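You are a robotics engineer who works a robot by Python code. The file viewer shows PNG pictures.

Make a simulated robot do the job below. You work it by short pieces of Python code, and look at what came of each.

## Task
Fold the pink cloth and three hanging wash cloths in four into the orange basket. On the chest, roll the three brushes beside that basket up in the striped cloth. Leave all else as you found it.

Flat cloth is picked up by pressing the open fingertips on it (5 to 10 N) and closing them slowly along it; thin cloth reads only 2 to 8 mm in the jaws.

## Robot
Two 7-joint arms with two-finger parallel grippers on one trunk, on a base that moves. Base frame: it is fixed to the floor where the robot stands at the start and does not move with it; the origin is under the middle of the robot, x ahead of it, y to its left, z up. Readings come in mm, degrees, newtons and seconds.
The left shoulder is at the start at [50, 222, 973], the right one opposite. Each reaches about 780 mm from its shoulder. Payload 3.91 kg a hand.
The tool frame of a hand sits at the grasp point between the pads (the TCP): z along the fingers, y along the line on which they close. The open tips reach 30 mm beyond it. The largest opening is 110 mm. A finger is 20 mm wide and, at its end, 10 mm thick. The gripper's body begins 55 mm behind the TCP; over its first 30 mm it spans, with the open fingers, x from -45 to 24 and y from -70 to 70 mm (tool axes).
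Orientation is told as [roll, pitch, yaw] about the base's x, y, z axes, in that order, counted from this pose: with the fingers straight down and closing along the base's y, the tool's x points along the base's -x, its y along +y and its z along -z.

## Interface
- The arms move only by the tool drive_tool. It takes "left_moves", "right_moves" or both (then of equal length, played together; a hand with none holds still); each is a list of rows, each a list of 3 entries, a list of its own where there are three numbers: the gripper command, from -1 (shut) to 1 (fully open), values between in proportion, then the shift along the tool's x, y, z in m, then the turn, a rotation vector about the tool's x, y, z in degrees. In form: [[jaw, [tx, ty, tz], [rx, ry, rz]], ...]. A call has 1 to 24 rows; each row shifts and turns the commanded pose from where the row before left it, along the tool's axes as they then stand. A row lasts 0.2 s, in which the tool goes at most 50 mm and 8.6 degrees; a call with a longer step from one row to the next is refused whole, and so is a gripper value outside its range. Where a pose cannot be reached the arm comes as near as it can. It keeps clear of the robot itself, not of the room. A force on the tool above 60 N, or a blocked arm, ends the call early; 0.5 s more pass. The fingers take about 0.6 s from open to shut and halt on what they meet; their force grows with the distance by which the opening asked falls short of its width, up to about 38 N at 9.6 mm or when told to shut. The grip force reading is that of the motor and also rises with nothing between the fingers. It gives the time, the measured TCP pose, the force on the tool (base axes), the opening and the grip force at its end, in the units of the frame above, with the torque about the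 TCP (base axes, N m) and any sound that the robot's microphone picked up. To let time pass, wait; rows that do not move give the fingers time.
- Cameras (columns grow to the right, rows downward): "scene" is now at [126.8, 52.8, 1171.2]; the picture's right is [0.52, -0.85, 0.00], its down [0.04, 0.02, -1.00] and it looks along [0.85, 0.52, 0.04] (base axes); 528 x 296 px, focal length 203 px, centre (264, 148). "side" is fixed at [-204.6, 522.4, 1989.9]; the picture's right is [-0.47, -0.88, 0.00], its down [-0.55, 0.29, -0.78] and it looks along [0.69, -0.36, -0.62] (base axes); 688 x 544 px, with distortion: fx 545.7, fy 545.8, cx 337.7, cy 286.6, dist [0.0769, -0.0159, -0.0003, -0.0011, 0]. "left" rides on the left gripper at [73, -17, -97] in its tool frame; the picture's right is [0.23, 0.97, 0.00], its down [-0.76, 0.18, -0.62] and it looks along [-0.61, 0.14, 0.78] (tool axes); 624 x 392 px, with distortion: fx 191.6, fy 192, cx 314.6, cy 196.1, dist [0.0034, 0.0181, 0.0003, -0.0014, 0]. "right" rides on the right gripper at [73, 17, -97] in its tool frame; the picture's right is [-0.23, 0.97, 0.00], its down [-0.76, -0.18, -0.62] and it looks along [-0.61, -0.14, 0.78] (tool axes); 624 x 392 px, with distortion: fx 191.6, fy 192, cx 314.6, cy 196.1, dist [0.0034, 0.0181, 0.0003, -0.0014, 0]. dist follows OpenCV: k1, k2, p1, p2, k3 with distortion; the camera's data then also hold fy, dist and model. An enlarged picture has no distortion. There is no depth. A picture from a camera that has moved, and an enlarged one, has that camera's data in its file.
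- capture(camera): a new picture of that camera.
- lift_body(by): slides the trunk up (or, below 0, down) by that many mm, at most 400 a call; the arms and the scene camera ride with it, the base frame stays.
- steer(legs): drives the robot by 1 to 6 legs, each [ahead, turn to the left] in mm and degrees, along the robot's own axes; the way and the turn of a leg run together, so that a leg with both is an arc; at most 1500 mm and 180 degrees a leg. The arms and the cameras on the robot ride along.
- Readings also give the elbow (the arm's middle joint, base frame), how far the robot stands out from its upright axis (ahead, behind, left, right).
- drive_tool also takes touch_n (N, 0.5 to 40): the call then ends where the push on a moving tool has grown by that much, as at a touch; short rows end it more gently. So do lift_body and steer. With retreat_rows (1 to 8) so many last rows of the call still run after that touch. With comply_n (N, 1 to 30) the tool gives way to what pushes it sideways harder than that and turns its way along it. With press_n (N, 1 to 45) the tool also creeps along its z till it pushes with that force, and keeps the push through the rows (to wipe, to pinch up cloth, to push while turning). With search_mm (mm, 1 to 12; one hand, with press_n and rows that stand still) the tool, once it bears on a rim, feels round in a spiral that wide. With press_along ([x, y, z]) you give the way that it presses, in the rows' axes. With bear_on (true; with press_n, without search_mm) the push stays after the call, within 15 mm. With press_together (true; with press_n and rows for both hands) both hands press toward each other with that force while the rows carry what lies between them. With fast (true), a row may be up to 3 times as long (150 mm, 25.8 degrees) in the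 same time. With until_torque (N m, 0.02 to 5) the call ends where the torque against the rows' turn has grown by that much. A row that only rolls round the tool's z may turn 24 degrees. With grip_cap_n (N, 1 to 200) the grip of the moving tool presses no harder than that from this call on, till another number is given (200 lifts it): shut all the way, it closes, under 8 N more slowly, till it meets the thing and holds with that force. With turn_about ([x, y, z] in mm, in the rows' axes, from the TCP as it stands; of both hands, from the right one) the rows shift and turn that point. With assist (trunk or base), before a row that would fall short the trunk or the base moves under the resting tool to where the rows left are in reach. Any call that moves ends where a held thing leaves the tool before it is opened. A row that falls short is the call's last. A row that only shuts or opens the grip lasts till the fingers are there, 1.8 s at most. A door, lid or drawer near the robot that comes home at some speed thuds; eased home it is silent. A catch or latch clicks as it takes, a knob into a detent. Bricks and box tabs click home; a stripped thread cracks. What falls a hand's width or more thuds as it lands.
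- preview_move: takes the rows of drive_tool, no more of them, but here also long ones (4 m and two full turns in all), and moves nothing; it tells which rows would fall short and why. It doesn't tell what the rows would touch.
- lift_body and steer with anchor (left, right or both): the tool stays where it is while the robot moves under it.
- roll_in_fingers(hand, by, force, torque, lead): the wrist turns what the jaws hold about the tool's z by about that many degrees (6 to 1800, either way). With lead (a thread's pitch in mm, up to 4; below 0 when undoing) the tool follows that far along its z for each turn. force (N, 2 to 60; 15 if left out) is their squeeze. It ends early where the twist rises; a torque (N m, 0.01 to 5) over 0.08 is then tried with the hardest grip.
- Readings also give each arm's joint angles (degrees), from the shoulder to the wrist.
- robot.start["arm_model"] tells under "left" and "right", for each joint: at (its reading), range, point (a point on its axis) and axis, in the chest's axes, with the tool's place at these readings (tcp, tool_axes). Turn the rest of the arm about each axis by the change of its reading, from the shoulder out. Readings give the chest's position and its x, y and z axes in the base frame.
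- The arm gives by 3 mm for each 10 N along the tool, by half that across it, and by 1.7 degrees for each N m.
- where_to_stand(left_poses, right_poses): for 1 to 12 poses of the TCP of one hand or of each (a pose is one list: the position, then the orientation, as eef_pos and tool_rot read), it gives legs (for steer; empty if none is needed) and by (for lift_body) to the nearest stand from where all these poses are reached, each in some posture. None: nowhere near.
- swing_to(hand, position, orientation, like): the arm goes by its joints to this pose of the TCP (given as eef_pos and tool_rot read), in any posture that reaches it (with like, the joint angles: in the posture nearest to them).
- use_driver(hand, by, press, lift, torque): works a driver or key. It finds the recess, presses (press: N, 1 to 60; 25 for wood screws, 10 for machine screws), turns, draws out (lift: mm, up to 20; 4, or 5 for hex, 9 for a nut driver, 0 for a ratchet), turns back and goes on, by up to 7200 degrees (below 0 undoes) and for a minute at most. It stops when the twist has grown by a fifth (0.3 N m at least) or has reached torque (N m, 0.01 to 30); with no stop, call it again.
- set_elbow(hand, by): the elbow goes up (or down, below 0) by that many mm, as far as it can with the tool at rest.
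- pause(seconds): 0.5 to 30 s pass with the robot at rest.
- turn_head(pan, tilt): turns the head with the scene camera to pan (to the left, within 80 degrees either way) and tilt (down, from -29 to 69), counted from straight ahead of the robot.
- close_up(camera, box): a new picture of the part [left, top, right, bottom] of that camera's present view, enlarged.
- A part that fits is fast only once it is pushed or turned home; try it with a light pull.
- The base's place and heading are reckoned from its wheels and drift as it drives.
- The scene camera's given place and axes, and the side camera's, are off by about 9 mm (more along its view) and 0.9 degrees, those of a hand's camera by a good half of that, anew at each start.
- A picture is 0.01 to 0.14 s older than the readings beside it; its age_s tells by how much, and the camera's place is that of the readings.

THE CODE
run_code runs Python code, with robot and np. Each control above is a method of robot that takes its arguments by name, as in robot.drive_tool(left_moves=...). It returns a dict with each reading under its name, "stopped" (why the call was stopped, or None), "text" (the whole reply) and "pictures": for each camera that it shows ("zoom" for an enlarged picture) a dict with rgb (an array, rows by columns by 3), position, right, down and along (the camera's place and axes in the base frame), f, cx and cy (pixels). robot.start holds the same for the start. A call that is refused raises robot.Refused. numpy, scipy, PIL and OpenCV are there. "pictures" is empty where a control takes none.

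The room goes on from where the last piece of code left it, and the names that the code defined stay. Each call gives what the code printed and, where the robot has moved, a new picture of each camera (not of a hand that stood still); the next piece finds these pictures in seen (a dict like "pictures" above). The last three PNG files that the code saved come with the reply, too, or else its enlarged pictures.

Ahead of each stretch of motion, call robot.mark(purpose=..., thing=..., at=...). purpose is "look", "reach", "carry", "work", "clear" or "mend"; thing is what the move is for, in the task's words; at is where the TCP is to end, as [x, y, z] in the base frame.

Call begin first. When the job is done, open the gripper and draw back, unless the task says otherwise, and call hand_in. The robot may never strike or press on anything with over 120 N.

Request:
begin()

```text
The code runs in /workdir/runs/start0.
clock: 0.0
left_eef_pos: [298.8, 418.9, 1000.0]
left_tool_rot: [0.0, 0.0, 0.0]
left_wrist_force: [0.0, 0.0, 0.0]
left_torque: [0.0, 0.0, 0.0]
left_opening: 110.0
left_grip_force: 0.0
left_joint angles: [17.4, 124.7, -0.6, 106.1, 127.4, -97.4, 12.9]
left_elbow: [18.0, 467.0, 1141.0]
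right_eef_pos: [338.5, 40.9, 1000.1]
right_tool_rot: [0.0, 0.0, 0.0]
right_wrist_force: [0.0, 0.0, 0.0]
right_torque: [0.0, 0.0, 0.0]
right_opening: 110.0
right_grip_force: 0.2
right_joint angles: [125.3, 7.3, -88.1, 88.7, -55.0, 96.6, -96.0]
right_elbow: [293.0, -240.0, 1146.0]
trunk travel left (down, up): [-215.0, 267.0]
robot x, y, heading: [-1.7, 4.1, -0.0]
stands out: [380.0, 290.0, 540.0, 290.0]
chest position: [0.0, 0.0, 973.4]
chest axes: [[1.0, 0.0, 0.0], [0.0, 1.0, 0.0], [0.0, 0.0, 1.0]]
head pan, tilt: [31.3, -2.4]
at 0 s; pictures: scene, right, left, side
```

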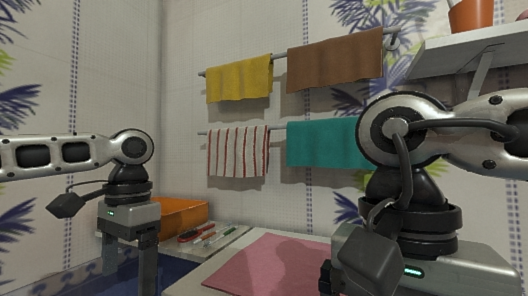

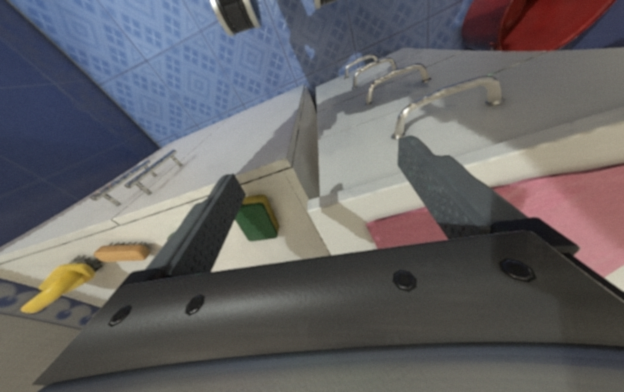

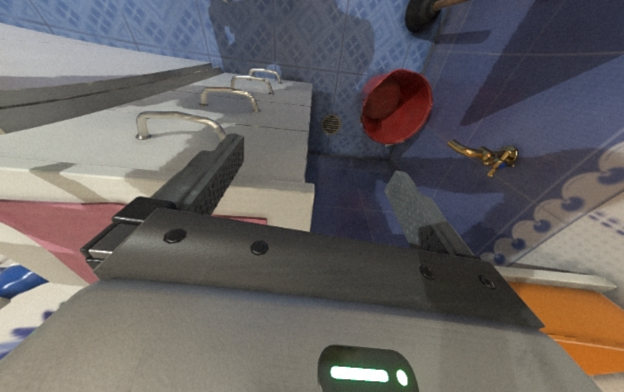

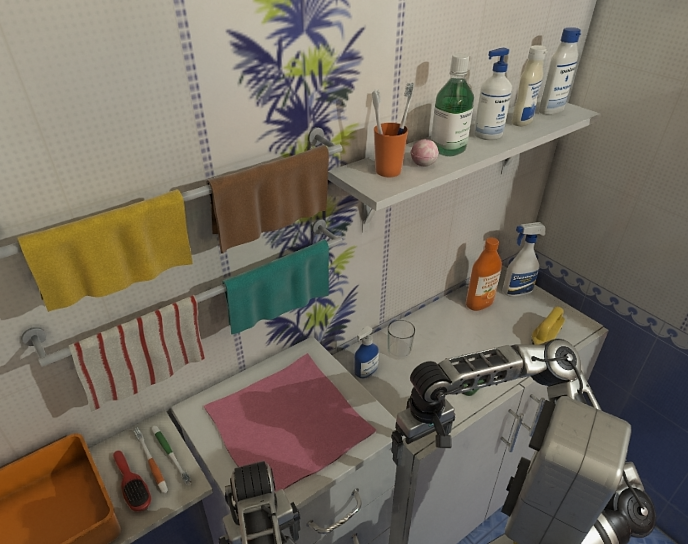

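```python
import numpy as np, cv2
from PIL import Image
print(robot.start.keys())
for k,v in robot.start['pictures'].items():
    print(k, {a:b for a,b in v.items() if a!='rgb'})
print(robot.start['arm_model'])
r=robot.close_up(camera='side', box=[0,300,260,544])
Image.fromarray(r['pictures']['zoom']['rgb']).save('a.png')
print({a:b for a,b in r['pictures']['zoom'].items() if a!='rgb'}, r['pictures']['zoom']['rgb'].shape)
r=robot.close_up(camera='side', box=[150,300,450,544])
Image.fromarray(r['pictures']['zoom']['rgb']).save('b.png')
r=robot.close_up(camera='side', box=[0,110,380,420])
Image.fromarray(r['pictures']['zoom']['rgb']).save('c.png')
```

```text
dict_keys(['stopped', 'text', 'clock', 'left_eef_pos', 'left_tool_rot', 'left_wrist_force', 'left_torque', 'left_opening', 'left_grip_force', 'left_joint angles', 'left_elbow', 'right_eef_pos', 'right_tool_rot', 'right_wrist_force', 'right_torque', 'right_opening', 'right_grip_force', 'right_joint angles', 'right_elbow', 'trunk travel left (down, up)', 'robot x, y, heading', 'stands out', 'chest position', 'chest axes', 'head pan, tilt', 'pictures', 'arm_model'])
scene {'position': array([ 126.8,   52.8, 1171.2]), 'right': array([ 0.5196, -0.8544,  0.    ]), 'down': array([ 0.0356,  0.0216, -0.9991]), 'along': array([0.8537, 0.5192, 0.0417]), 'f': 203.3, 'cx': 264.0, 'cy': 148.0, 'age_s': 0.018}
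right {'position': array([ 265.5,   57.3, 1097.9]), 'right': array([ 2.260e-01,  9.742e-01, -8.000e-04]), 'down': array([ 0.7614, -0.1761,  0.6238]), 'along': array([ 0.6075, -0.1416, -0.7815]), 'f': 191.6, 'cx': 314.6, 'cy': 196.1, 'fy': 192.0, 'dist': array([ 0.0034,  0.0181,  0.0003, -0.0014,  0.    ]), 'model': 'radial', 'age_s': 0.046}
left {'position': array([ 225.6,  400.8, 1097.4]), 'right': array([-2.280e-01,  9.737e-01, -2.000e-04]), 'down': array([0.7612, 0.1784, 0.6235]), 'along': array([ 0.6072,  0.142 , -0.7818]), 'f': 191.6, 'cx': 314.6, 'cy': 196.1, 'fy': 192.0, 'dist': array([ 0.0034,  0.0181,  0.0003, -0.0014,  0.    ]), 'model': 'radial', 'age_s': 0.023}
side {'position': array([-204.6,  522.4, 1989.9]), 'right': array([-0.4671, -0.8842,  0.    ]), 'down': array([-0.5521,  0.2917, -0.7811]), 'along': array([ 0.6907, -0.3649, -0.6244]), 'f': 545.7, 'cx': 337.7, 'cy': 286.6, 'fy': 545.8, 'dist': array([ 0.0769, -0.0159, -0.0003, -0.0011,  0.    ]), 'model': 'radial', 'age_s': 0.105}
{'left': {'at': [17.41, 124.67, -0.6, 106.09, 127.41, -97.44, 12.94], 'range': [[-66.0, 170.0], [-23.0, 147.0], [-147.0, 147.0], [2.0, 144.0], [-164.0, 164.0], [-115.0, 115.0], [-172.0, 172.0]], 'point': [[50.0, 157.8, 0.0], [50.0, 222.2, 0.0], [34.8, 295.7, 48.5], [18.5, 467.1, 167.4], [109.6, 462.5, 191.3], [298.8, 419.0, 216.6], [298.8, 418.9, 161.6]], 'axis': [[0.0, -1.0, 0.0], [0.9542, 0.0, 0.2992], [0.1702, -0.8224, -0.5428], [0.236, 0.5689, -0.7878], [-0.9664, 0.2222, -0.1291], [-0.2241, -0.9746, 0.0004], [0.0005, 0.0003, 1.0]], 'slides': [False, False, False, False, False, False, False], 'tcp': [298.8, 418.9, 26.6], 'tool_axes': [[-1.0, 0.0001, 0.0005], [0.0001, 1.0, -0.0003], [-0.0005, -0.0003, -1.0]]}, 'right': {'at': [125.28, 7.35, -88.08, 88.71, -54.96, 96.59, -95.99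], 'range': [[-66.0, 170.0], [-23.0, 147.0], [-147.0, 147.0], [2.0, 144.0], [-164.0, 164.0], [-115.0, 115.0], [-172.0, 172.0]], 'point': [[50.0, -157.8, 0.0], [50.0, -222.2, 0.0], [122.3, -233.7, 51.1], [292.7, -240.5, 172.5], [318.3, -152.4, 194.4], [338.5, 41.1, 216.7], [338.5, 41.0, 161.7]], 'axis': [[0.0, -1.0, 0.0], [0.5776, 0.0, -0.8164], [0.8097, -0.1279, 0.5728], [-0.5807, -0.0331, 0.8134], [0.1033, 0.9881, 0.114], [-0.9946, 0.1039, 0.0001], [-0.0002, -0.0009, -1.0]], 'slides': [False, False, False, False, False, False, False], 'tcp': [338.5, 40.9, 26.7], 'tool_axes': [[-1.0, -0.0005, 0.0002], [-0.0005, 1.0, -0.0009], [-0.0002, -0.0009, -1.0]]}}
{'position': array([-204.6,  522.4, 1989.9]), 'right': array([-0.4671, -0.8842,  0.    ]), 'down': array([-0.5521,  0.2917, -0.7811]), 'along': array([ 0.6907, -0.3649, -0.6244]), 'f': 1231.6, 'cx': 800.7, 'cy': -29.7, 'age_s': 0.105} (541, 688, 3)
at 0 s; pictures: a.png, b.png, c.png
```

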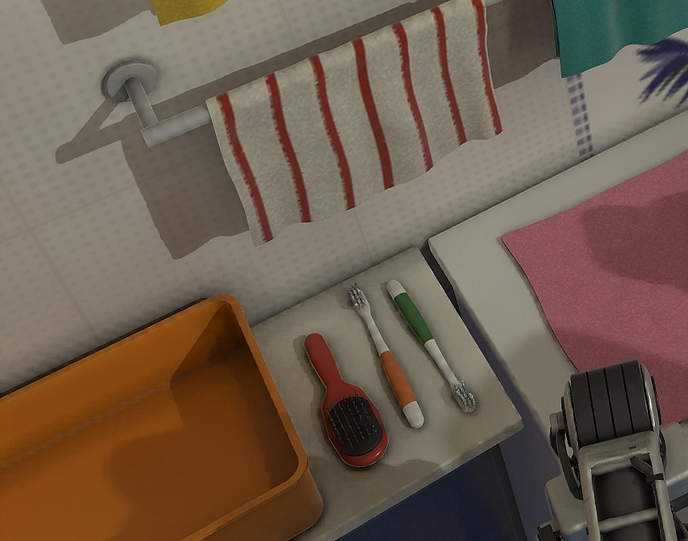

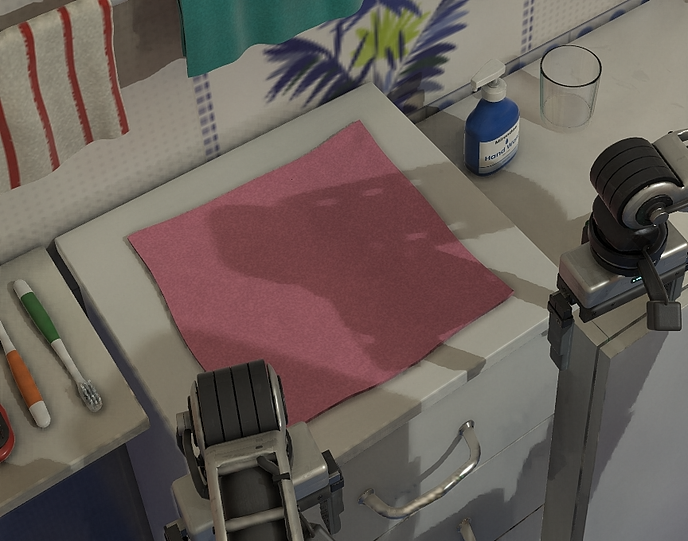

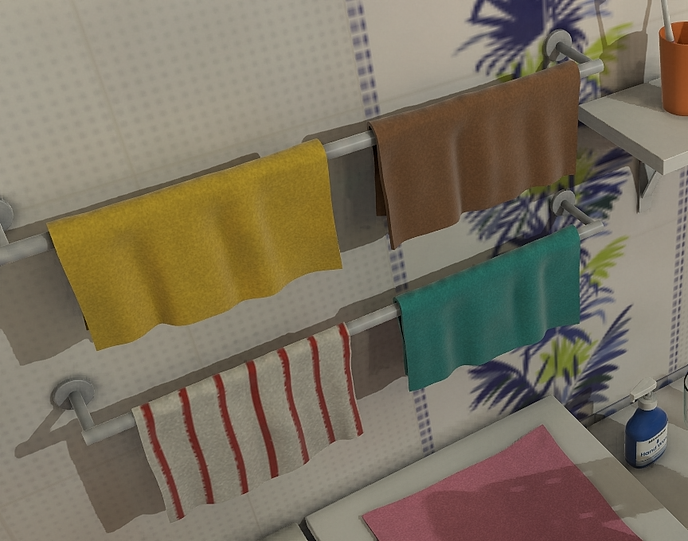

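```python
import numpy as np, cv2
from PIL import Image, ImageDraw
from scipy.spatial.transform import Rotation as Rot
def ray(p,u,v):
    fx=p['f']; fy=p.get('fy',fx)
    if 'dist' in p and p['dist'] is not None:
        K=np.array([[fx,0,p['cx']],[0,fy,p['cy']],[0,0,1.]])
        x,y=cv2.undistortPoints(np.array([[[u,v]]],float),K,np.array(p['dist'],float))[0,0]
    else:
        x=(u-p['cx'])/fx; y=(v-p['cy'])/fy
    d=x*np.array(p['right'])+y*np.array(p['down'])+np.array(p['along'])
    return np.array(p['position'],float), d/np.linalg.norm(d)
def onz(p,u,v,z):
    o,d=ray(p,u,v); return o+d*(z-o[2])/d[2]
def onx(p,u,v,x):
    o,d=ray(p,u,v); return o+d*(x-o[0])/d[0]
def ony(p,u,v,y):
    o,d=ray(p,u,v); return o+d*(y-o[1])/d[1]
def tri(*obs):
    A=np.zeros((3,3)); b=np.zeros(3); rs=[]
    for p,u,v in obs:
        o,d=ray(p,u,v); M=np.eye(3)-np.outer(d,d); A+=M; b+=M@o; rs.append((o,d))
    X=np.linalg.solve(A,b)
    return X.round(1), [round(float(np.linalg.norm(np.cross(X-o,d))),1) for o,d in rs]
def proj(p,X):
    X=np.atleast_2d(np.array(X,float))-np.array(p['position'])
    c=np.stack([X@np.array(p['right']),X@np.array(p['down']),X@np.array(p['along'])],1)
    fx=p['f']; fy=p.get('fy',fx)
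    K=np.array([[fx,0,p['cx']],[0,fy,p['cy']],[0,0,1.]])
    dist=np.array(p['dist'],float) if 'dist' in p else np.zeros(5)
    uv,_=cv2.projectPoints(c,np.zeros(3),np.zeros(3),K,dist)
    return uv[:,0,:]
Z={}
def zoom(cam,box,name,save=True):
    r=robot.close_up(camera=cam,box=box); p=r['pictures']['zoom']; Z[name]=p
    if save: Image.fromarray(p['rgb']).save(name+'.png')
    return p
S0=robot.start['pictures']
zoom('side',[0,300,260,544],'sa',False);zoom('side',[150,300,450,544],'sb',False);zoom('side',[0,110,380,420],'sc',False)
zoom('scene',[140,180,360,296],'ha')
zoom('scene',[180,15,420,135],'hb')
zoom('scene',[180,95,400,205],'hc')
```

```text
at 0 s; pictures: ha.png, hb.png, hc.png
```

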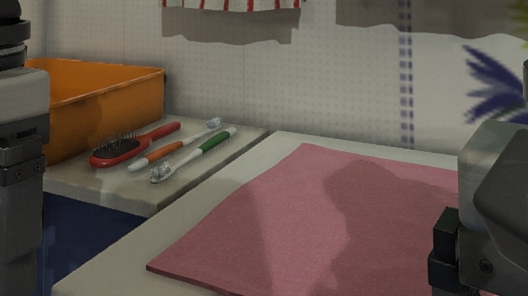

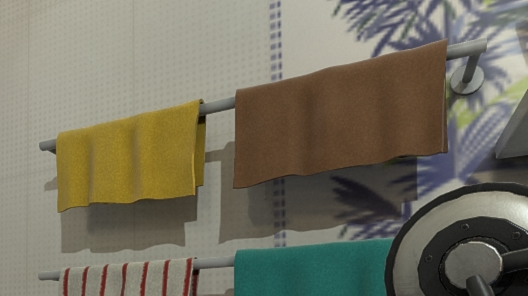

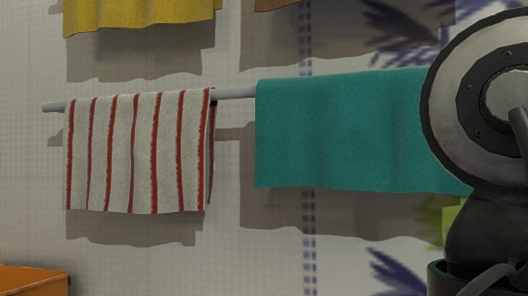

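```python
sa,sb,sc,ha,hb,hc=[Z[k] for k in ['sa','sb','sc','ha','hb','hc']]
T={
'pink far-left':[(sb,128,237),(ha,303,143)],
'chest far-left':[(sb,54,240),(ha,277,131)],
'shelf right-front':[(sa,523,420),(ha,158,203)],
'shelf right-back':[(sa,417,246),(ha,268,130)],
'green tb handle end':[(sa,392,283),(ha,234,130)],
'green tb head':[(sa,468,407),(ha,156,178)],
'orange tb handle end':[(sa,418,425),(ha,130,167)],
'orange tb head':[(sa,354,287),(ha,217,123)],
'hairbrush handle end':[(sa,312,335),(ha,179,124)],
'basket back-right top':[(sa,232,297),(ha,165,70)],
'striped BL':[(sa,254,244),(hc,66,209)],
'striped BR':[(sa,502,133),(hc,204,211)],
'striped TL':[(sa,208,100),(hc,66,100)],
'striped TR':[(sa,484,0),(hc,210,89)],
'teal BL':[(sc,410,390),(hc,256,187)],
'teal TL':[(sc,397,297),(hc,257,80)],
'yellow BL':[(sc,96,350),(hb,58,212)],
'yellow BR':[(sc,342,267),(hb,196,198)],
'yellow TL':[(sc,48,223),(hb,58,134)],
'yellow TR':[(sc,322,140),(hb,200,99)],
'brown BL':[(sc,393,248),(hb,234,188)],
'brown TL':[(sc,371,122),(hb,236,90)],
'brown TR':[(sc,577,63),(hb,447,40)],
'brown BR':[(sc,576,175),(hb,443,152)],
'rail top right end':[(sc,602,66),(hb,486,45)],
'rail low left end':[(sa,146,138),(hc,43,107)],
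'top mount right':[(sc,558,46),(hb,467,80)],
}
for k,v in T.items(): print(k,*tri(*v))
```

```text
pink far-left [719.7 405.  918.3] [0.4, 0.4]
chest far-left [762.2 477.2 909.2] [0.8, 0.8]
shelf right-front [498.6 452.2 915.7] [1.1, 1.1]
shelf right-back [757.7 489.9 910.4] [0.2, 0.2]
green tb handle end [717.6 525.5 915.3] [0.6, 0.6]
green tb head [535.1 495.  918.3] [1.2, 1.2]
orange tb handle end [537.5 542.6 919.9] [1.1, 1.1]
orange tb head [725.5 563.2 918.7] [1.8, 1.8]
hairbrush handle end [690.  612.7 916.9] [0.9, 0.9]
basket back-right top [710.9 667.1 989.8] [1.4, 1.4]
striped BL [ 662.1  624.5 1100.2] [1.9, 1.9]
striped BR [ 681.3  386.6 1108.5] [0.3, 0.3]
striped TL [ 660.6  617.7 1271.9] [4.7, 4.7]
striped TR [ 685.   377.8 1271.2] [1.4, 1.4]
teal BL [ 694.4  316.1 1142. ] [1.0, 1.0]
teal TL [ 702.7  314.3 1282.3] [5.0, 5.0]
yellow BL [ 655.8  625.1 1366.3] [0.5, 0.5]
yellow BR [ 685.3  371.4 1360.2] [2.2, 2.2]
yellow TL [ 660.9  625.6 1506.5] [7.0, 7.0]
yellow TR [ 693.   366.5 1511.2] [4.8, 4.8]
brown BL [ 686.7  311.5 1365.5] [2.1, 2.1]
brown TL [ 702.1  312.2 1514. ] [5.0, 5.0]
brown TR [ 733.4   53.6 1514.8] [2.3, 2.3]
brown BR [ 720.1   61.9 1375. ] [0.5, 0.5]
rail top right end [ 741.8   15.5 1500. ] [1.7, 1.7]
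rail low left end [ 655.1  667.3 1261.4] [1.1, 1.1]
top mount right [ 819.2   34.4 1500. ] [0.1, 0.1]
at 0 s; pictures: none, as the robot has not moved
```

```python
zoom('left',[0,40,360,290],'la')
zoom('right',[270,60,624,290],'ra')
zoom('side',[180,400,420,544],'sd')
```

```text
at 0 s; pictures: la.png, ra.png, sd.png
```

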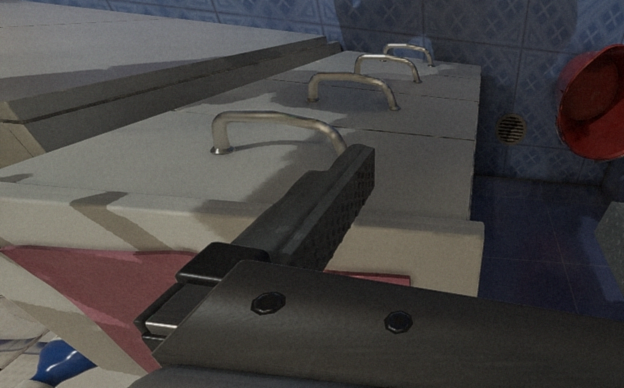

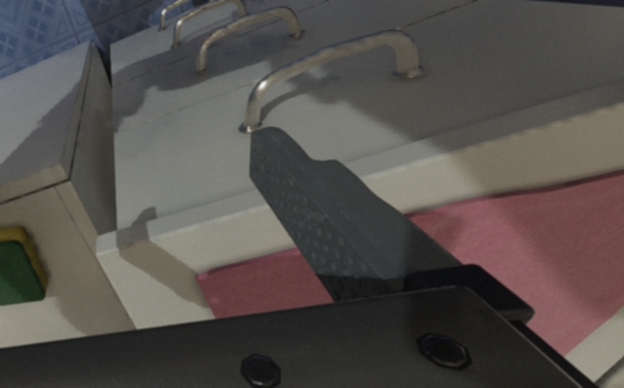

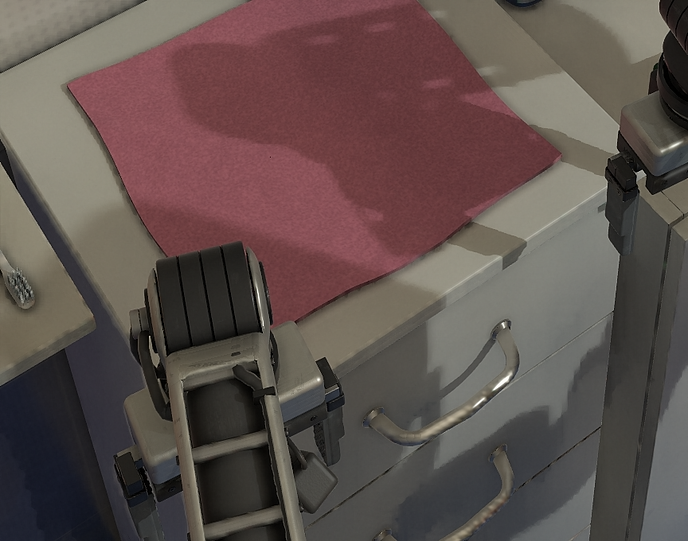

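```python
la,ra,sd=Z['la'],Z['ra'],Z['sd']
T={
'pink near-right':[(la,1,248),(ra,197,274),(sd,562,156)],
'pink near-right2':[(ra,197,274),(sd,562,156)],
'pink near-left':[(la,410,278),(ha,146,266)],
'handle right foot':[(la,221,150),(ra,250,127),(sd,503,325)],
'handle right foot LR':[(la,221,150),(ra,250,127)],
'handle left foot':[(ra,411,74),(sd,374,415)],
'chest near-left':[(la,484,232),(ha,52,289)],
}
for k,v in T.items(): print(k,*tri(*v))
for z in (905,912,920):
    print(z)
    print(' chest NL',onz(la,484,232,z).round(), 'NR',onz(ra,97,252,z).round(),'FL',onz(sb,54,240,z).round(),onz(ha,277,131,z).round(),'FR',onz(sb,371,83,z).round())
    print(' pink NL',onz(la,410,278,z).round(), 'NR',onz(ra,197,274,z).round(),onz(sd,562,156,z).round(),'FL',onz(sb,128,237,z).round(),onz(ha,303,143,z).round(),'FR',onz(sb,359,120,z).round())
```

```text
pink near-right [451.1  78.2 927.6] [4.3, 4.0, 4.6]
pink near-right2 [443.9  79.3 939.1] [1.6, 1.6]
pink near-left [420.4 380.5 915.3] [0.1, 0.1]
handle right foot [407.3 157.  798.3] [6.4, 3.5, 8.1]
handle right foot LR [407.4 161.3 794.9] [2.5, 2.5]
handle left foot [384.  280.  813.5] [1.2, 1.2]
chest near-left [367.9 432.7 905.7] [2.3, 2.3]
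905
 chest NL [366. 433. 905.] NR [436.   8. 905.] FL [765. 477. 905.] [774. 484. 905.] FR [826.  58. 905.]
 pink NL [431. 379. 905.] NR [480.  85. 905.] [467.  64. 905.] FL [731. 404. 905.] [752. 424. 905.] FR [774. 100. 905.]
912
 chest NL [360. 432. 912.] NR [430.  10. 912.] FL [759. 478. 912.] [757. 473. 912.] FR [819.  61. 912.]
 pink NL [424. 380. 912.] NR [472.  84. 912.] [462.  67. 912.] FL [725. 405. 912.] [735. 414. 912.] FR [768. 102. 912.]
920
 chest NL [355. 430. 920.] NR [423.  12. 920.] FL [752. 478. 920.] [738. 460. 920.] FR [812.  65. 920.]
 pink NL [415. 381. 920.] NR [463.  83. 920.] [457.  70. 920.] FL [718. 405. 920.] [717. 403. 920.] FR [761. 105. 920.]
at 0 s; pictures: none, as the robot has not moved
```

```python
zoom('left',[300,0,624,200],'lb')
zoom('right',[130,0,430,120],'rb')
zoom('side',[380,330,688,544],'se')
L,Rr=S0['left'],S0['right']
print('bucket',onz(L,381,100,0).round(), onz(L,397,107,250).round(), tri((L,397,107),(Rr,540,0)))
print('plunger',onz(L,423,14,30).round())
print('wheel',onz(Rr,237,25,60).round(), onz(Rr,322,3,30).round())
```

```text
bucket [374. 792.   0.] [350. 779. 250.] (array([366.2, 839.6, 111.9]), [3.9, 3.9])
plunger [ 51. 806.  30.]
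wheel [ 150. -235.   60.] [162. 111.  30.]
at 0 s; pictures: lb.png, rb.png, se.png
```

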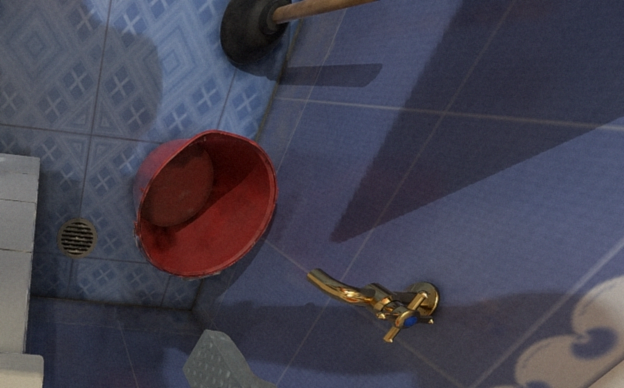

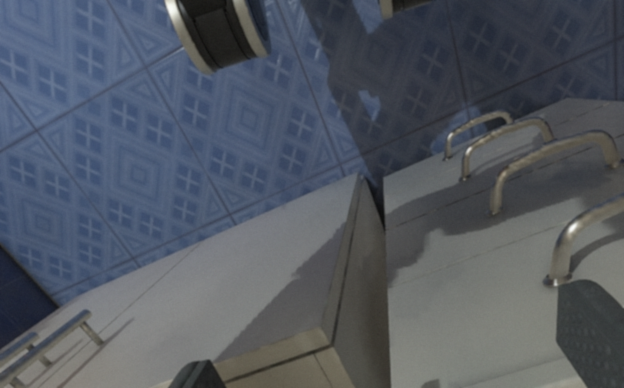

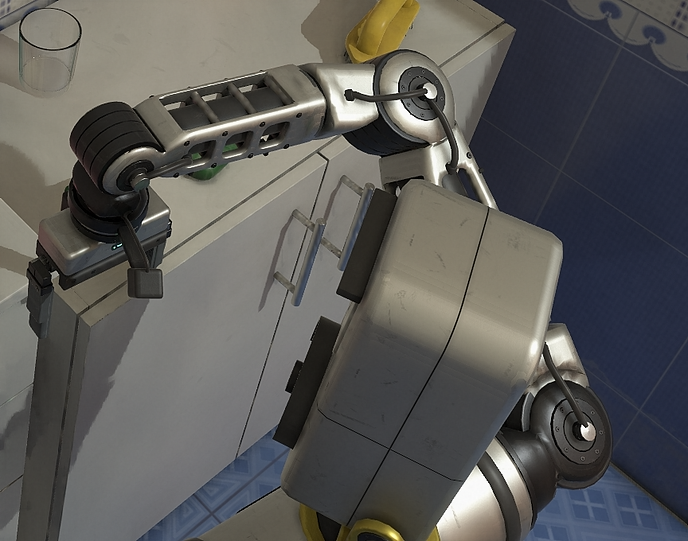

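```python
from scipy.optimize import least_squares
AM=robot.start['arm_model']
def fk(hand,q,full=False):
    m=AM[hand]; Rm=np.eye(3); t=np.zeros(3); pts=[]
    for i in range(7):
        a=np.array(m['axis'][i],float); a/=np.linalg.norm(a); p=np.array(m['point'][i],float)
        pts.append(Rm@p+t)
        Ri=Rot.from_rotvec(a*np.radians(q[i]-m['at'][i])).as_matrix()
        t=Rm@(p-Ri@p)+t; Rm=Rm@Ri
    P=Rm@np.array(m['tcp'])+t; A=Rm@np.array(m['tool_axes']).T
    return (P,A,np.array(pts)) if full else (P,A)
R0=np.diag([-1.,1,-1])
def rpy2R(r): return Rot.from_euler('xyz',r,degrees=True).as_matrix()@R0
def R2rpy(R): return Rot.from_matrix(R@R0.T).as_euler('xyz',degrees=True)
def ik(hand,P,A,q0,w=0.02):
    lo,hi=np.array(AM[hand]['range']).T
    q0=np.clip(q0,lo+1e-3,hi-1e-3)
    def f(q):
        p,a=fk(hand,q)
        return np.r_[p-P,np.degrees(Rot.from_matrix(a@A.T).as_rotvec())*3,(q-q0)*w]
    s=least_squares(f,q0,bounds=(lo,hi),max_nfev=60)
    return s.x,np.linalg.norm(s.fun[:6])
for h in('left','right'):
    P,A,pts=fk(h,[0,0,0,0,0,0,0],True); print(h,P.round(),A.round(2),pts.round())
    P,A,pts=fk(h,[0,0,0,90,0,0,0],True); print(h,P.round(),A.round(2))
TH=np.radians(7.7); O=np.array([393,221,0.])
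U=np.array([np.cos(TH),np.sin(TH),0]);V=np.array([-np.sin(TH),np.cos(TH),0]);ZZ=np.array([0,0,1.])
def W(u,v,z): return O+u*U+v*V+z*ZZ
def toR(X): X=np.array(X)-O; return np.array([X@U,X@V,X@ZZ])
print(toR([0,0,0]))
# left wall from floor line in left cam
lb=Z['lb']
for uv in[(195,310),(262,130),(300,20),(30,297)]: print(toR(onz(lb,*uv,0)).round())
rb=Z['rb']
for uv in[(205,72),(268,52),(385,18),(360,175),(55,303),(385,178)]: print(toR(onz(rb,*uv,0)).round(),onz(rb,*uv,60).round())
pose=lambda u,v,z,r:list(W(u,v,z))+list(r)
print(robot.where_to_stand(left_poses=[pose(325,115,940,[0,-35,7.7]),pose(310,340,1500,[0,-89,7.7]),pose(310,25,1500,[0,-89,7.7]),pose(250,550,980,[0,-30,30])],right_poses=[pose(325,-140,940,[0,-35,7.7]),pose(310,125,1500,[0,-89,7.7]),pose(310,-185,1500,[0,-89,7.7])]))
```

```text
left [  50.  222. -776.] [[-1. -0. -0.]
 [-0.  1.  0.]
 [ 0.  0. -1.]] [[  50.  158.    0.]
 [  50.  222.    0.]
 [  50.  222.  -89.]
 [  70.  222. -298.]
 [  50.  222. -390.]
 [  50.  222. -586.]
 [  50.  222. -641.]]
left [ 548.  222. -318.] [[-0. -0.  1.]
 [-0.  1.  0.]
 [-1. -0. -0.]]
right [  50. -222. -776.] [[-1. -0.  0.]
 [-0.  1. -0.]
 [-0. -0. -1.]] [[  50. -158.    0.]
 [  50. -222.    0.]
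 [  50. -222.  -89.]
 [  70. -222. -298.]
 [  50. -222. -390.]
 [  50. -222. -586.]
 [  50. -222. -641.]]
right [ 548. -222. -318.] [[ 0. -0.  1.]
 [ 0.  1.  0.]
 [-1.  0.  0.]]
[-419.06734447 -166.35071627    0.        ]
[394. 738.   0.]
[-93. 734.   0.]
[-286.  726.    0.]
[399. 208.   0.]
[-296. -482.    0.] [ 170. -277.   60.]
[-277. -343.    0.] [ 170. -144.   60.]
[-240. -102.    0.] [175.  86.  60.]
[  -7. -252.    0.] [411. -25.  60.]
[  -20. -1196.     0.] [ 519. -911.   60.]
[  20. -198.    0.] [430.  29.  60.]
{'stopped': None, 'text': 'legs: None\nby: None', 'legs': None, 'by': None, 'pictures': {}}
at 0 s; pictures: scene, side
```

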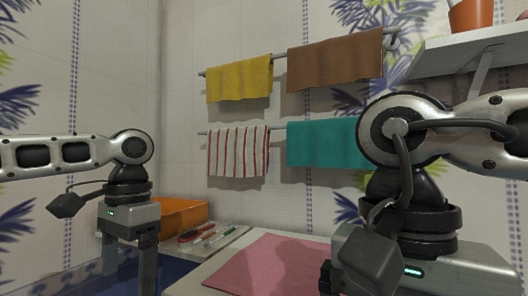

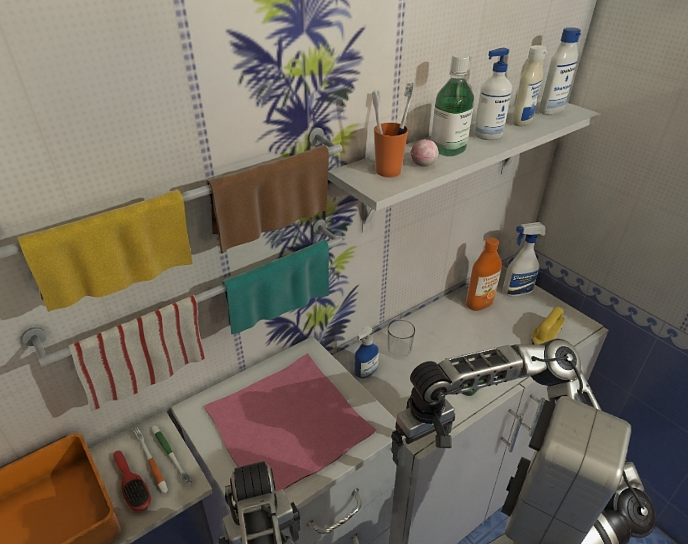

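```python
def nrm(a): a=np.array(a,float); return a/np.linalg.norm(a)
def Rzy(z,y):
    z=nrm(z); y=np.array(y,float); y=nrm(y-z*(y@z)); return np.stack([np.cross(y,z),y,z],1)
def Ru(tilt,s=1,yaw=0):  # closing in u-z plane, fingers tilted toward the wall; s=+1: y along +u
    t=np.radians(tilt); A=Rzy([np.sin(t),0,-np.cos(t)],s*np.array([np.cos(t),0,np.sin(t)]))
    return Rot.from_euler('z',yaw,degrees=True).as_matrix()@A
def Rv(tilt=0,side=0,s=1,yaw=0): # closing along v; tilt toward wall; side: fingers toward +v
    t=np.radians(tilt); A=Rzy([np.sin(t),0,-np.cos(t)],[0,s,0])
    return Rot.from_euler('z',yaw,degrees=True).as_matrix()@Rot.from_euler('x',side,degrees=True).as_matrix()@A
rng=np.random.default_rng(0)
def sols(hand,P,A,st,n=14):
    lo,hi=np.array(AM[hand]['range']).T; out=[]
    Pc=np.array(P,float)-np.array(st)
    for i in range(n):
        q,e=ik(hand,Pc,A,rng.uniform(lo,hi)*0.8+0.1*(lo+hi),w=0.002)
        if e<1.5: out.append((min((q-lo).min(),(hi-q).min()),q))
    return sorted(out,key=lambda a:-a[0])
st=(-290,90,1220)
tests={'left':[('pinkmid',(200,125,940),0),('lay',(70,125,945),40),('yel',(305,340,1500),90),('brown',(305,25,1500),90),('teal',(305,25,1262),90),('layb',(70,25,945),40)],
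'right':[('pinkmid',(200,-135,940),0),('lay',(70,-135,945),40),('yel',(305,125,1500),90),('brown',(305,-185,1500),90),('teal',(305,-185,1262),90)]}
for h in tests:
  for nme,P,t in tests[h]:
    for s in(1,-1):
        so=sols(h,P,Ru(t,s),st)
        print(h,nme,s,len(so),[ (round(m),q.round().astype(int).tolist()) for m,q in so[:2]])
for nme,P,A in[('centre',(150,0,940),Rv()),('bask1',(255,690,1090),Rv(0,35)),('bask2',(255,565,950),Rv(0,35)),('bask3',(255,450,960),Rv(0,0)),('brush',(270,255,935),Rv())]:
    so=sols('left',P,A,st); print(nme,len(so),[ (round(m),q.round().astype(int).tolist()) for m,q in so[:3]])
```

```text
left pinkmid 1 5 [(20, [89, 13, -106, 76, -87, 74, 152]), (18, [66, 12, -70, 76, 63, -97, -32])]
left pinkmid -1 6 [(32, [80, 15, -93, 76, -98, 83, -28]), (21, [77, 15, -88, 76, 78, -86, 151])]
left lay 1 7 [(17, [75, 20, -107, 127, 28, -97, 22]), (11, [-8, -12, -38, 127, 145, 90, 111])]
left lay -1 12 [(17, [87, 15, -117, 127, -145, 91, 33]), (17, [90, 14, -120, 127, -144, 88, 36])]
left yel 1 14 [(47, [102, 39, -50, 87, 37, -68, -53]), (42, [95, 32, -35, 87, 30, -73, -61])]
left yel -1 10 [(36, [133, 46, -97, 87, -128, 51, -33]), (34, [127, 46, -88, 87, -130, 54, -36])]
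left brown 1 12 [(18, [126, -5, -85, 56, 38, -69, -21]), (17, [135, -6, -102, 56, 52, -63, -14])]
left brown -1 9 [(17, [137, -6, -106, 56, -124, 61, -12]), (14, [113, -9, -61, 56, 17, -76, 146])]
left teal 1 8 [(25, [108, 2, -104, 85, 18, -80, 11]), (20, [72, -3, -61, 85, -17, -80, -27])]
left teal -1 9 [(17, [68, -6, -56, 85, -22, -78, 148]), (14, [77, -1, -66, 85, -13, -81, 158])]
left layb 1 11 [(19, [80, -2, -108, 110, 38, -96, 28]), (16, [93, -7, -118, 110, 48, -86, 39])]
left layb -1 9 [(6, [30, -2, -70, 110, -11, -109, 157]), (6, [2, -17, -52, 110, -39, -95, 127])]
right pinkmid 1 10 [(36, [92, 42, -111, 88, 93, -71, 136]), (30, [73, 43, -83, 88, -102, 85, -46])]
right pinkmid -1 8 [(40, [90, 42, -107, 88, 91, -73, -44]), (22, [64, 41, -68, 88, 70, -93, -48])]
right lay 1 10 [(2, [34, 68, -67, 142, 16, -76, 167]), (2, [30, 67, -62, 142, 16, -76, 165])]
right lay -1 9 [(2, [55, 69, -89, 142, 16, -73, -5]), (2, [13, 62, -44, 142, 15, -78, -24])]
right yel 1 7 [(19, [110, -4, -59, 63, 16, -77, 144]), (14, [103, -9, -45, 63, 3, -79, 135])]
right yel -1 7 [(24, [125, 1, -85, 63, 38, -70, -21]), (23, [138, 0, -106, 63, 55, -61, -11])]
right brown 1 11 [(46, [98, 39, -42, 86, 36, -69, 121]), (41, [92, 32, -29, 86, 30, -74, 113])]
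right brown -1 12 [(46, [97, 38, -41, 86, 36, -69, -60]), (45, [125, 49, -85, 86, 51, -53, -41])]
right teal 1 7 [(32, [47, 41, -22, 112, 13, -57, 128]), (32, [41, 20, -4, 112, 11, -61, 103])]
right teal -1 8 [(32, [89, 63, -81, 112, 10, -50, -10]), (32, [60, 54, -43, 112, 12, -53, -33])]
centre 9 [(18, [71, -5, -81, 68, 68, -93, 71]), (18, [84, -5, -100, 68, 87, -79, 74]), (18, [84, -5, -100, 68, -92, 79, -106])]
bask1 8 [(33, [78, 14, 49, 40, -73, -82, -45]), (25, [89, 48, -80, 40, 48, -90, -10]), (21, [80, 45, -53, 40, 28, -94, -16])]
bask2 11 [(23, [93, 41, -124, 60, 74, -77, 25]), (22, [50, 4, 25, 60, 131, 90, 150]), (21, [65, 43, -66, 60, 37, -94, 13])]
bask3 8 [(27, [74, 46, -76, 64, 79, -88, 17]), (10, [54, 35, -31, 64, 47, -105, 8]), (9, [81, 47, -89, 64, -93, 83, -163])]
brush 9 [(38, [85, 24, -101, 62, 92, -77, 39]), (37, [83, 24, -97, 62, 89, -78, 39]), (35, [81, 24, -93, 62, 86, -80, 39])]
at 0 s; pictures: none, as the robot has not moved
```

```python
def show(r,keys=('left_eef_pos','left_tool_rot','left_wrist_force','left_opening','left_grip_force','left_joint angles','right_eef_pos','right_tool_rot','right_wrist_force','right_opening','right_grip_force','right_joint angles')):
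    global ST
    ST=r
    print('stopped:',r['stopped'],'t',r.get('clock'))
    for h in('left','right'):
        print(h,'room',toR(r[h+'_eef_pos']).round(1),'rot',r[h+'_tool_rot'],'F',r[h+'_wrist_force'],'open',r[h+'_opening'],'grip',r[h+'_grip_force'],'q',np.round(r[h+'_joint angles']).astype(int).tolist())
robot.mark(purpose='reach',thing='pink cloth',at=list(W(200,125,1050)))
r=robot.lift_body(by=247); show(r); print(r['robot x, y, heading'],r['chest position'])
r=robot.steer(legs=[[0,-82.3],[-243,0],[0,90],[119,0]]); show(r)
print(r['text'])
```

```text
stopped: None t 3.6
left room [ -66.7  208.7 1246.4] rot [0.0, 0.0, 0.0] F [-1.1, -1.7, -0.4] open 110.0 grip 0.0 q [17, 125, -1, 106, 127, -97, 13]
right room [ -78.1 -171.3 1246.1] rot [-0.1, 0.0, 0.0] F [-0.2, 0.3, -1.0] open 110.0 grip 0.1 q [125, 7, -88, 89, -55, 96, -96]
[-1.7, 4.1, -0.0] [-0.0, 0.0, 1220.2]
stopped: stopped in leg 4: the robot was blocked (the scanner: something stands in the base's way); the commanded pose is now the measured one t 17.0
left room [ -44.2  497.7 1247.2] rot [0.0, 0.0, 9.0] F [0.7, 0.1, 1.6] open 110.0 grip 0.0 q [17, 125, 0, 106, 127, -98, 13]
right room [   4.   120.4 1247.2] rot [0.0, 0.0, 9.0] F [0.7, -0.3, 0.3] open 110.0 grip 0.1 q [125, 7, -88, 89, -55, 97, -96]
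clock: 17.0
left_eef_pos: [282.5, 708.3, 1247.2]
left_tool_rot: [0.0, 0.0, 9.0]
left_wrist_force: [0.7, 0.1, 1.6]
left_torque: [-0.22, 0.35, 0.14]
left_opening: 110.0
left_grip_force: 0.0
left_joint angles: [17.4, 124.6, -0.5, 106.0, 127.4, -97.5, 12.9]
left_elbow: [-2.0, 712.0, 1387.0]
right_eef_pos: [380.8, 340.8, 1247.2]
right_tool_rot: [0.0, 0.0, 9.0]
right_wrist_force: [0.7, -0.3, 0.3]
right_torque: [0.12, 0.08, 0.04]
right_opening: 110.0
right_grip_force: 0.1
right_joint angles: [125.2, 7.4, -88.0, 88.7, -55.0, 96.7, -96.0]
right_elbow: [380.0, 56.0, 1393.0]
trunk travel left (down, up): [-462.0, 20.0]
robot x, y, heading: [57.8, 249.3, 8.9]
stands out: [380.0, 290.0, 540.0, 290.0]
chest position: [52.9, 247.6, 1220.2]
chest axes: [[0.9877, 0.1566, 0.0], [-0.1566, 0.9877, 0.0], [0.0, 0.0, 1.0]]
head pan, tilt: [31.3, -2.4]
stops so far: 1
stopped in leg 4: the robot was blocked (the scanner: something stands in the base's way); the commanded pose is now the measured one
at 17 s; pictures: scene, right, left, side
```

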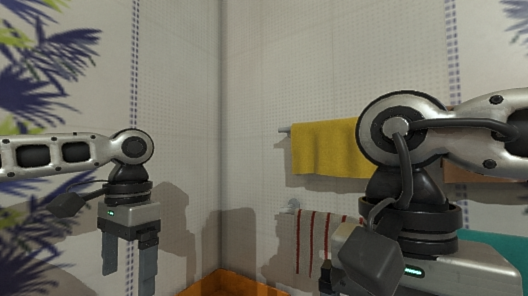

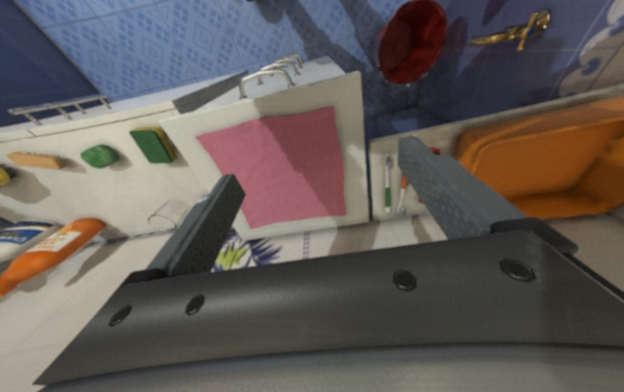

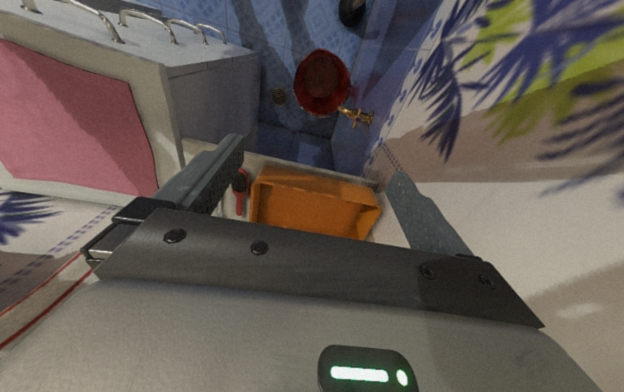

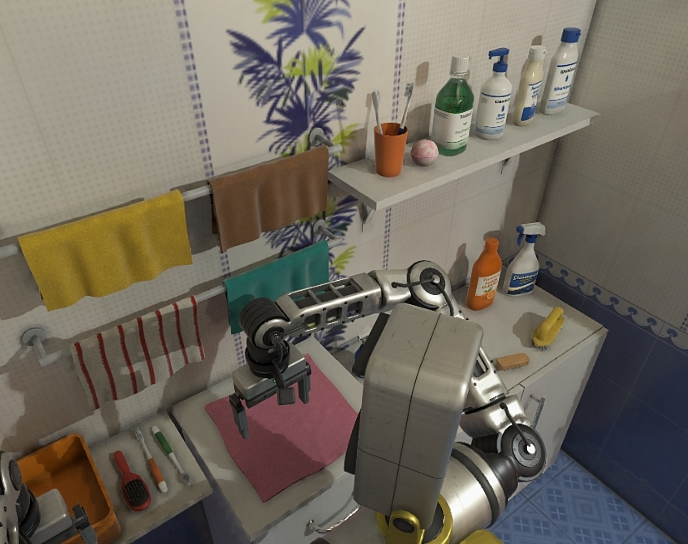

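```python
zoom('right',[150,60,400,250],'r1')
zoom('left',[0,20,260,230],'l1')
zoom('left',[170,120,410,260],'l2')
```

```text
at 17 s; pictures: r1.png, l1.png, l2.png
```

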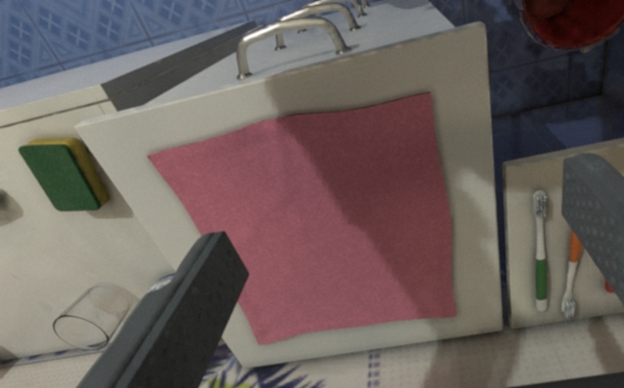

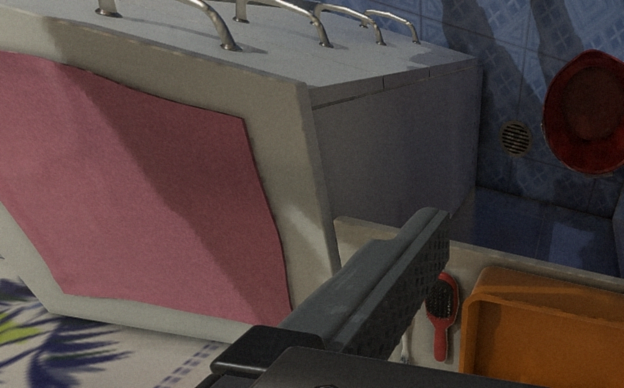

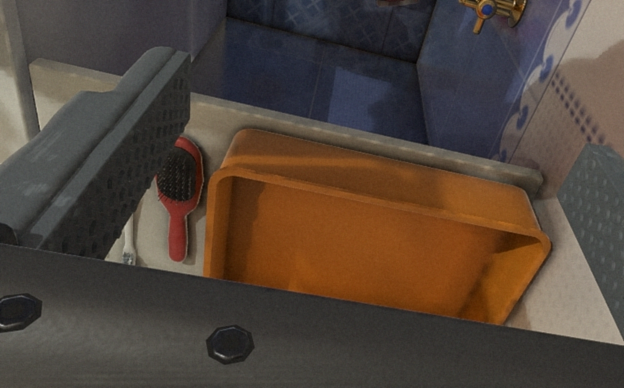

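```python
zoom('right',[350,70,624,250],'r2')
zoom('side',[160,330,400,530],'s1')
zoom('scene',[180,100,400,296],'h1')
```

```text
at 17 s; pictures: r2.png, s1.png, h1.png
```

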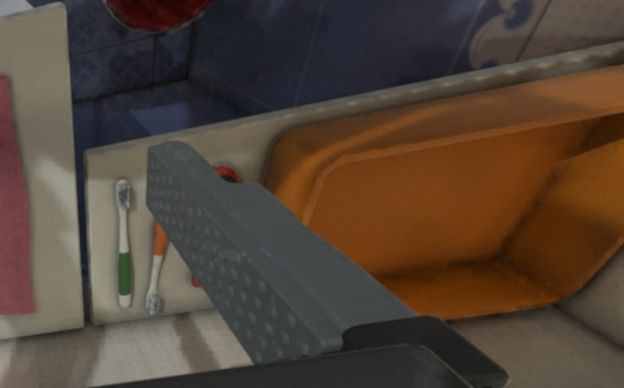

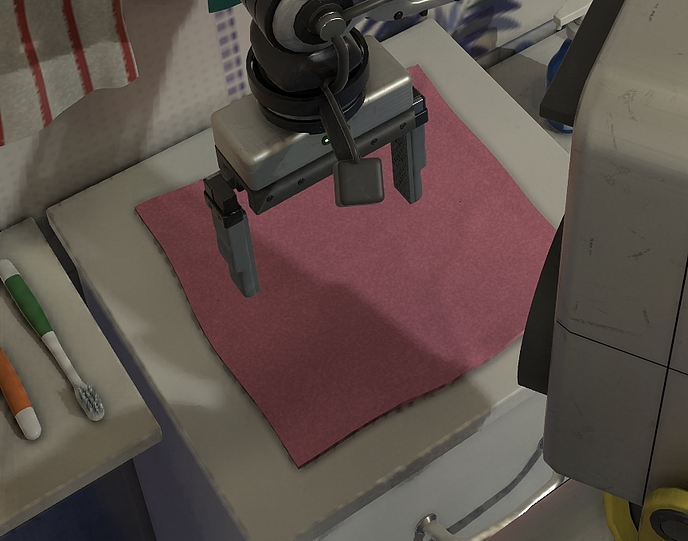

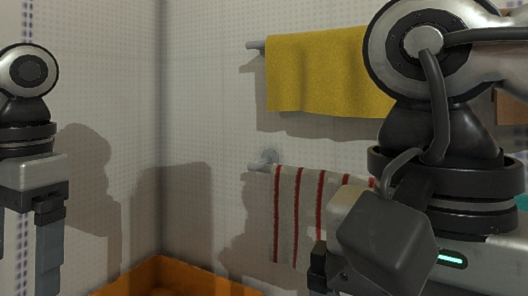

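```python
r1,l1,l2,r2,s1,h1=[Z[k] for k in 'r1 l1 l2 r2 s1 h1'.split()]
CAM={}
for k in 'sa sb sc sd se s1'.split(): CAM[k]=('side',1)
for k in 'ha hb hc'.split(): CAM[k]=('scene',0)
for k in 'la lb'.split(): CAM[k]=('left',0)
for k in 'ra rb'.split(): CAM[k]=('right',0)
CAM.update(r1=('right',1),r2=('right',1),l1=('left',1),l2=('left',1),h1=('scene',1))
OBS={
'pFL':[('sb',128,237),('ha',303,143),('r1',456,316),('s1',134,208)],
'pFR':[('sb',359,120),('r1',259,344),('l1',62,293),('s1',419,64)],
'pNL':[('la',410,278),('ha',146,266),('r1',430,93),('l1',243,119),('s1',297,466)],
'pNR':[('la',1,248),('ra',197,274),('sd',562,156),('r1',149,157)],
'cFL':[('sb',54,240),('ha',277,131),('r1',502,330)],
'cFR':[('sb',371,83),('r1',244,367),('l1',48,313)],
'cNL':[('la',484,232),('r1',485,26),('l1',305,86)],
'cNR':[('ra',97,252),('r1',76,126)],
'hR':[('la',221,150),('ra',250,127),('sd',503,325),('r1',244,76),('l1',108,13)],
'hL':[('ra',411,74),('sd',374,415),('r1',342,50),('l1',231,46)],
'shRF':[('sa',523,420),('ha',158,203),('r1',504,163),('l1',334,218),('l2',30,63)],
'shRB':[('sa',417,246),('ha',268,130),('r1',511,327)],
'gEnd':[('sa',392,283),('ha',234,130),('r1',542,309)],
'gHead':[('sa',468,407),('ha',156,178),('r1',540,194)],
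'oHead':[('sa',354,287),('ha',217,123),('r1',568,316)],
'hbEnd':[('sa',312,335),('ha',179,124),('l2',178,259)],
'stBL':[('sa',254,244),('hc',66,209),('h1',275,262)],
'stBR':[('sa',502,133),('hc',204,211)],
'teBL':[('sc',410,390),('hc',256,187)],
'yBL':[('sc',96,350),('hb',58,212),('h1',267,110)],
'yBR':[('sc',342,267),('hb',196,198)],
'bBL':[('sc',393,248),('hb',234,188)],
'bBR':[('sc',576,175),('hb',443,152)],
'railTR':[('sc',602,66),('hb',486,45)],
'railLL':[('sa',146,138),('hc',43,107),('h1',248,165)],
'railTL':[('hb',40,147),('h1',246,44)],
'mountTR':[('sc',558,46),('hb',467,80)],
'drain':[('lb',76,238),('l1',515,137)],
}
KNOWN={}  # point -> (xyz, sigma xyz)
CAL={c:np.zeros(6) for c in('left','right','scene','side')}; DR=np.zeros(3)
def corr(p,cam,st=1,cal=None,dr=None):
    cal=CAL if cal is None else cal; dr=DR if dr is None else dr
    A=np.stack([p['right'],p['down'],p['along']],1).astype(float)
    u_,_,vt=np.linalg.svd(A); A=u_@vt
    e=cal[cam]; o=np.array(p['position'],float)+A@e[:3]; A=A@Rot.from_rotvec(np.radians(e[3:])).as_matrix()
    if st==0:
        Rd=Rot.from_euler('z',dr[2],degrees=True).as_matrix(); o=Rd@o+np.r_[dr[:2],0]; A=Rd@A
    q=dict(p); q.update(position=o,right=A[:,0],down=A[:,1],along=A[:,2]); return q
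def bundle(verbose=True):
    global CAL,DR,PT
    names=list(OBS); cams=list(CAL)
    X0=[KNOWN[n][0] if n in KNOWN and len(OBS[n])<2 else tri(*[(corr(Z[k],*CAM[k]),u,v) for k,u,v in OBS[n]])[0] for n in names]
    x0=np.r_[np.concatenate([CAL[c] for c in cams]),DR,np.ravel(X0)]
    keys=sorted({k for n in names for k,_,_ in OBS[n]})
    def f(x):
        cal={c:x[6*i:6*i+6] for i,c in enumerate(cams)}; dr=x[24:27]; X=x[27:].reshape(-1,3); res=[]
        P={k:corr(Z[k],*CAM[k],cal=cal,dr=dr) for k in keys}
        for n,Xn in zip(names,X):
            for k,u,v in OBS[n]:
                p=P[k]; d=Xn-p['position']; zc=d@p['along']
                res+=[(p['f']*(d@p['right'])/zc+p['cx']-u)/1.5,(p['f']*(d@p['down'])/zc+p['cy']-v)/1.5]
        for n,Xn in zip(names,X):
            if n in KNOWN: res+=list((Xn-KNOWN[n][0])/KNOWN[n][1])
        for c in cams:
            s=0.55 if c in('left','right') else 1
            res+=list(cal[c]/(s*np.array([5,5,8,.55,.55,.55])))
        res+=list(dr/np.array([15,15,2]))
        return np.array(res)
    s=least_squares(f,x0,loss='soft_l1',f_scale=1.5)
    CAL={c:s.x[6*i:6*i+6] for i,c in enumerate(cams)}; DR=s.x[24:27]; PT=dict(zip(names,s.x[27:].reshape(-1,3)))
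    if verbose:
        for c in cams: print(c,CAL[c].round(2))
        print('drift',DR.round(2)); i=0
        for n in names:
            m=2*len(OBS[n]); print(n,toR(PT[n]).round(1),(np.linalg.norm(s.fun[i:i+m].reshape(-1,2),axis=1)*1.5).round(1)); i+=m
bundle()
```

```text
left [-1.15  2.04 -1.72  0.04 -0.41 -0.33]
right [ 0.36 -1.54  4.3   0.18  0.02  0.03]
scene [-1.79  0.45 -1.49  0.82 -0.28  0.72]
side [ 1.06 -0.14 -7.4  -0.13 -0.07  0.28]
drift [-0.73 -6.24  0.59]
pFL [338.  147.  929.3] [0.8 0.2 1.  1.1]
pFR [ 329.8 -150.7  938.4] [0.8 0.8 0.2 0.8]
pNL [ 35.  152.7 928.3] [0.9 1.3 0.7 0.7 1.4]
pNR [  33.5 -147.9  931.3] [0.6 1.4 0.8 3.2]
cFL [387.4 212.  922.8] [0.6 0.1 1. ]
cFR [ 379.9 -199.1  933.5] [0.8 0.3 1.2]
cNL [ -7.3 209.8 912.1] [1.5 1.2 0.6]
cNR [  -6.7 -209.2  924.8] [0.1 0.2]
hR [  1.4 -65.6 801.1] [0.8 0.2 1.7 0.5 0.9]
hL [-5.000e-01  6.300e+01  8.021e+02] [1.4 0.2 1.7 1.4]
shRF [128.1 222.6 923.7] [0.6 2.1 3.5 0.4 1.2]
shRB [384.3 225.  924.1] [0.5 0.8 0.3]
gEnd [349.7 265.9 929.4] [0.4 0.4 0.9]
gHead [168.  259.8 928.9] [0.6 1.4 0.7]
oHead [363.  301.1 934.5] [0.9 2.9 1.9]
hbEnd [333.5 355.2 931.7] [0.1 0.2 0.1]
stBL [ 309.5  369.3 1111. ] [1.2 2.2 3.5]
stBR [ 298.6  131.8 1117.1] [0.4 0.6]
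teBL [ 302.8   59.7 1149.4] [0.4 0.4]
yBL [ 300.8  368.7 1379. ] [0.4 0.4 0.5]
yBR [ 300.8  113.5 1368.1] [0.4 0.5]
bBL [ 295.    53.8 1372.2] [0.4 0.4]
bBR [ 297.2 -198.7 1377.4] [0.2 0.2]
railTR [ 313.2 -249.1 1501.6] [0.7 0.5]
railLL [ 305.5  410.7 1275.5] [0.6 0.9 0.7]
railTL [ 311.1  416.4 1505.1] [0.6 0.7]
mountTR [ 391.4 -240.1 1502.4] [0.6 0.5]
drain [196.  312.7  10. ] [0.2 0.3]
at 17 s; pictures: none, as the robot has not moved
```

```python
def toolpt(r,h,p): return np.array(r[h+'_eef_pos'])+rpy2R(r[h+'_tool_rot'])@np.array(p,float)
def draw(p,pts,name,col=(0,255,0),lines=False):
    im=Image.fromarray(p['rgb']).copy(); d=ImageDraw.Draw(im); uv=proj(p,pts)
    for u,v in uv: d.ellipse([u-2,v-2,u+2,v+2],outline=col)
    if lines: d.line([tuple(a) for a in uv],fill=col)
    im.save(name+'.png'); return uv
tips=[(x,y,30) for x in(-10,10) for y in(-65,-55,55,65)]
p=zoom('right',[200,120,440,240],'rf',False); print(draw(p,[toolpt(ST,'right',t) for t in tips],'rf').round())
p=zoom('left',[200,120,440,240],'lf',False); print(draw(p,[toolpt(ST,'left',t) for t in tips],'lf').round())
p=zoom('side',[220,360,340,450],'sf',False); print(draw(p,[toolpt(ST,'right',t) for t in tips],'sf').round())
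```

```text
[[111. 229.]
 [140. 224.]
 [493. 156.]
 [528. 149.]
 [ 81. 178.]
 [112. 171.]
 [493.  91.]
 [533.  83.]]
[[ 72. 151.]
 [107. 158.]
 [460. 227.]
 [488. 232.]
 [ 68.  85.]
 [107.  93.]
 [488. 175.]
 [519. 181.]]
[[462. 222.]
 [435. 237.]
 [126. 411.]
 [ 96. 428.]
 [498. 262.]
 [471. 277.]
 [159. 456.]
 [129. 473.]]
at 17 s; pictures: rf.png, lf.png, sf.png
```

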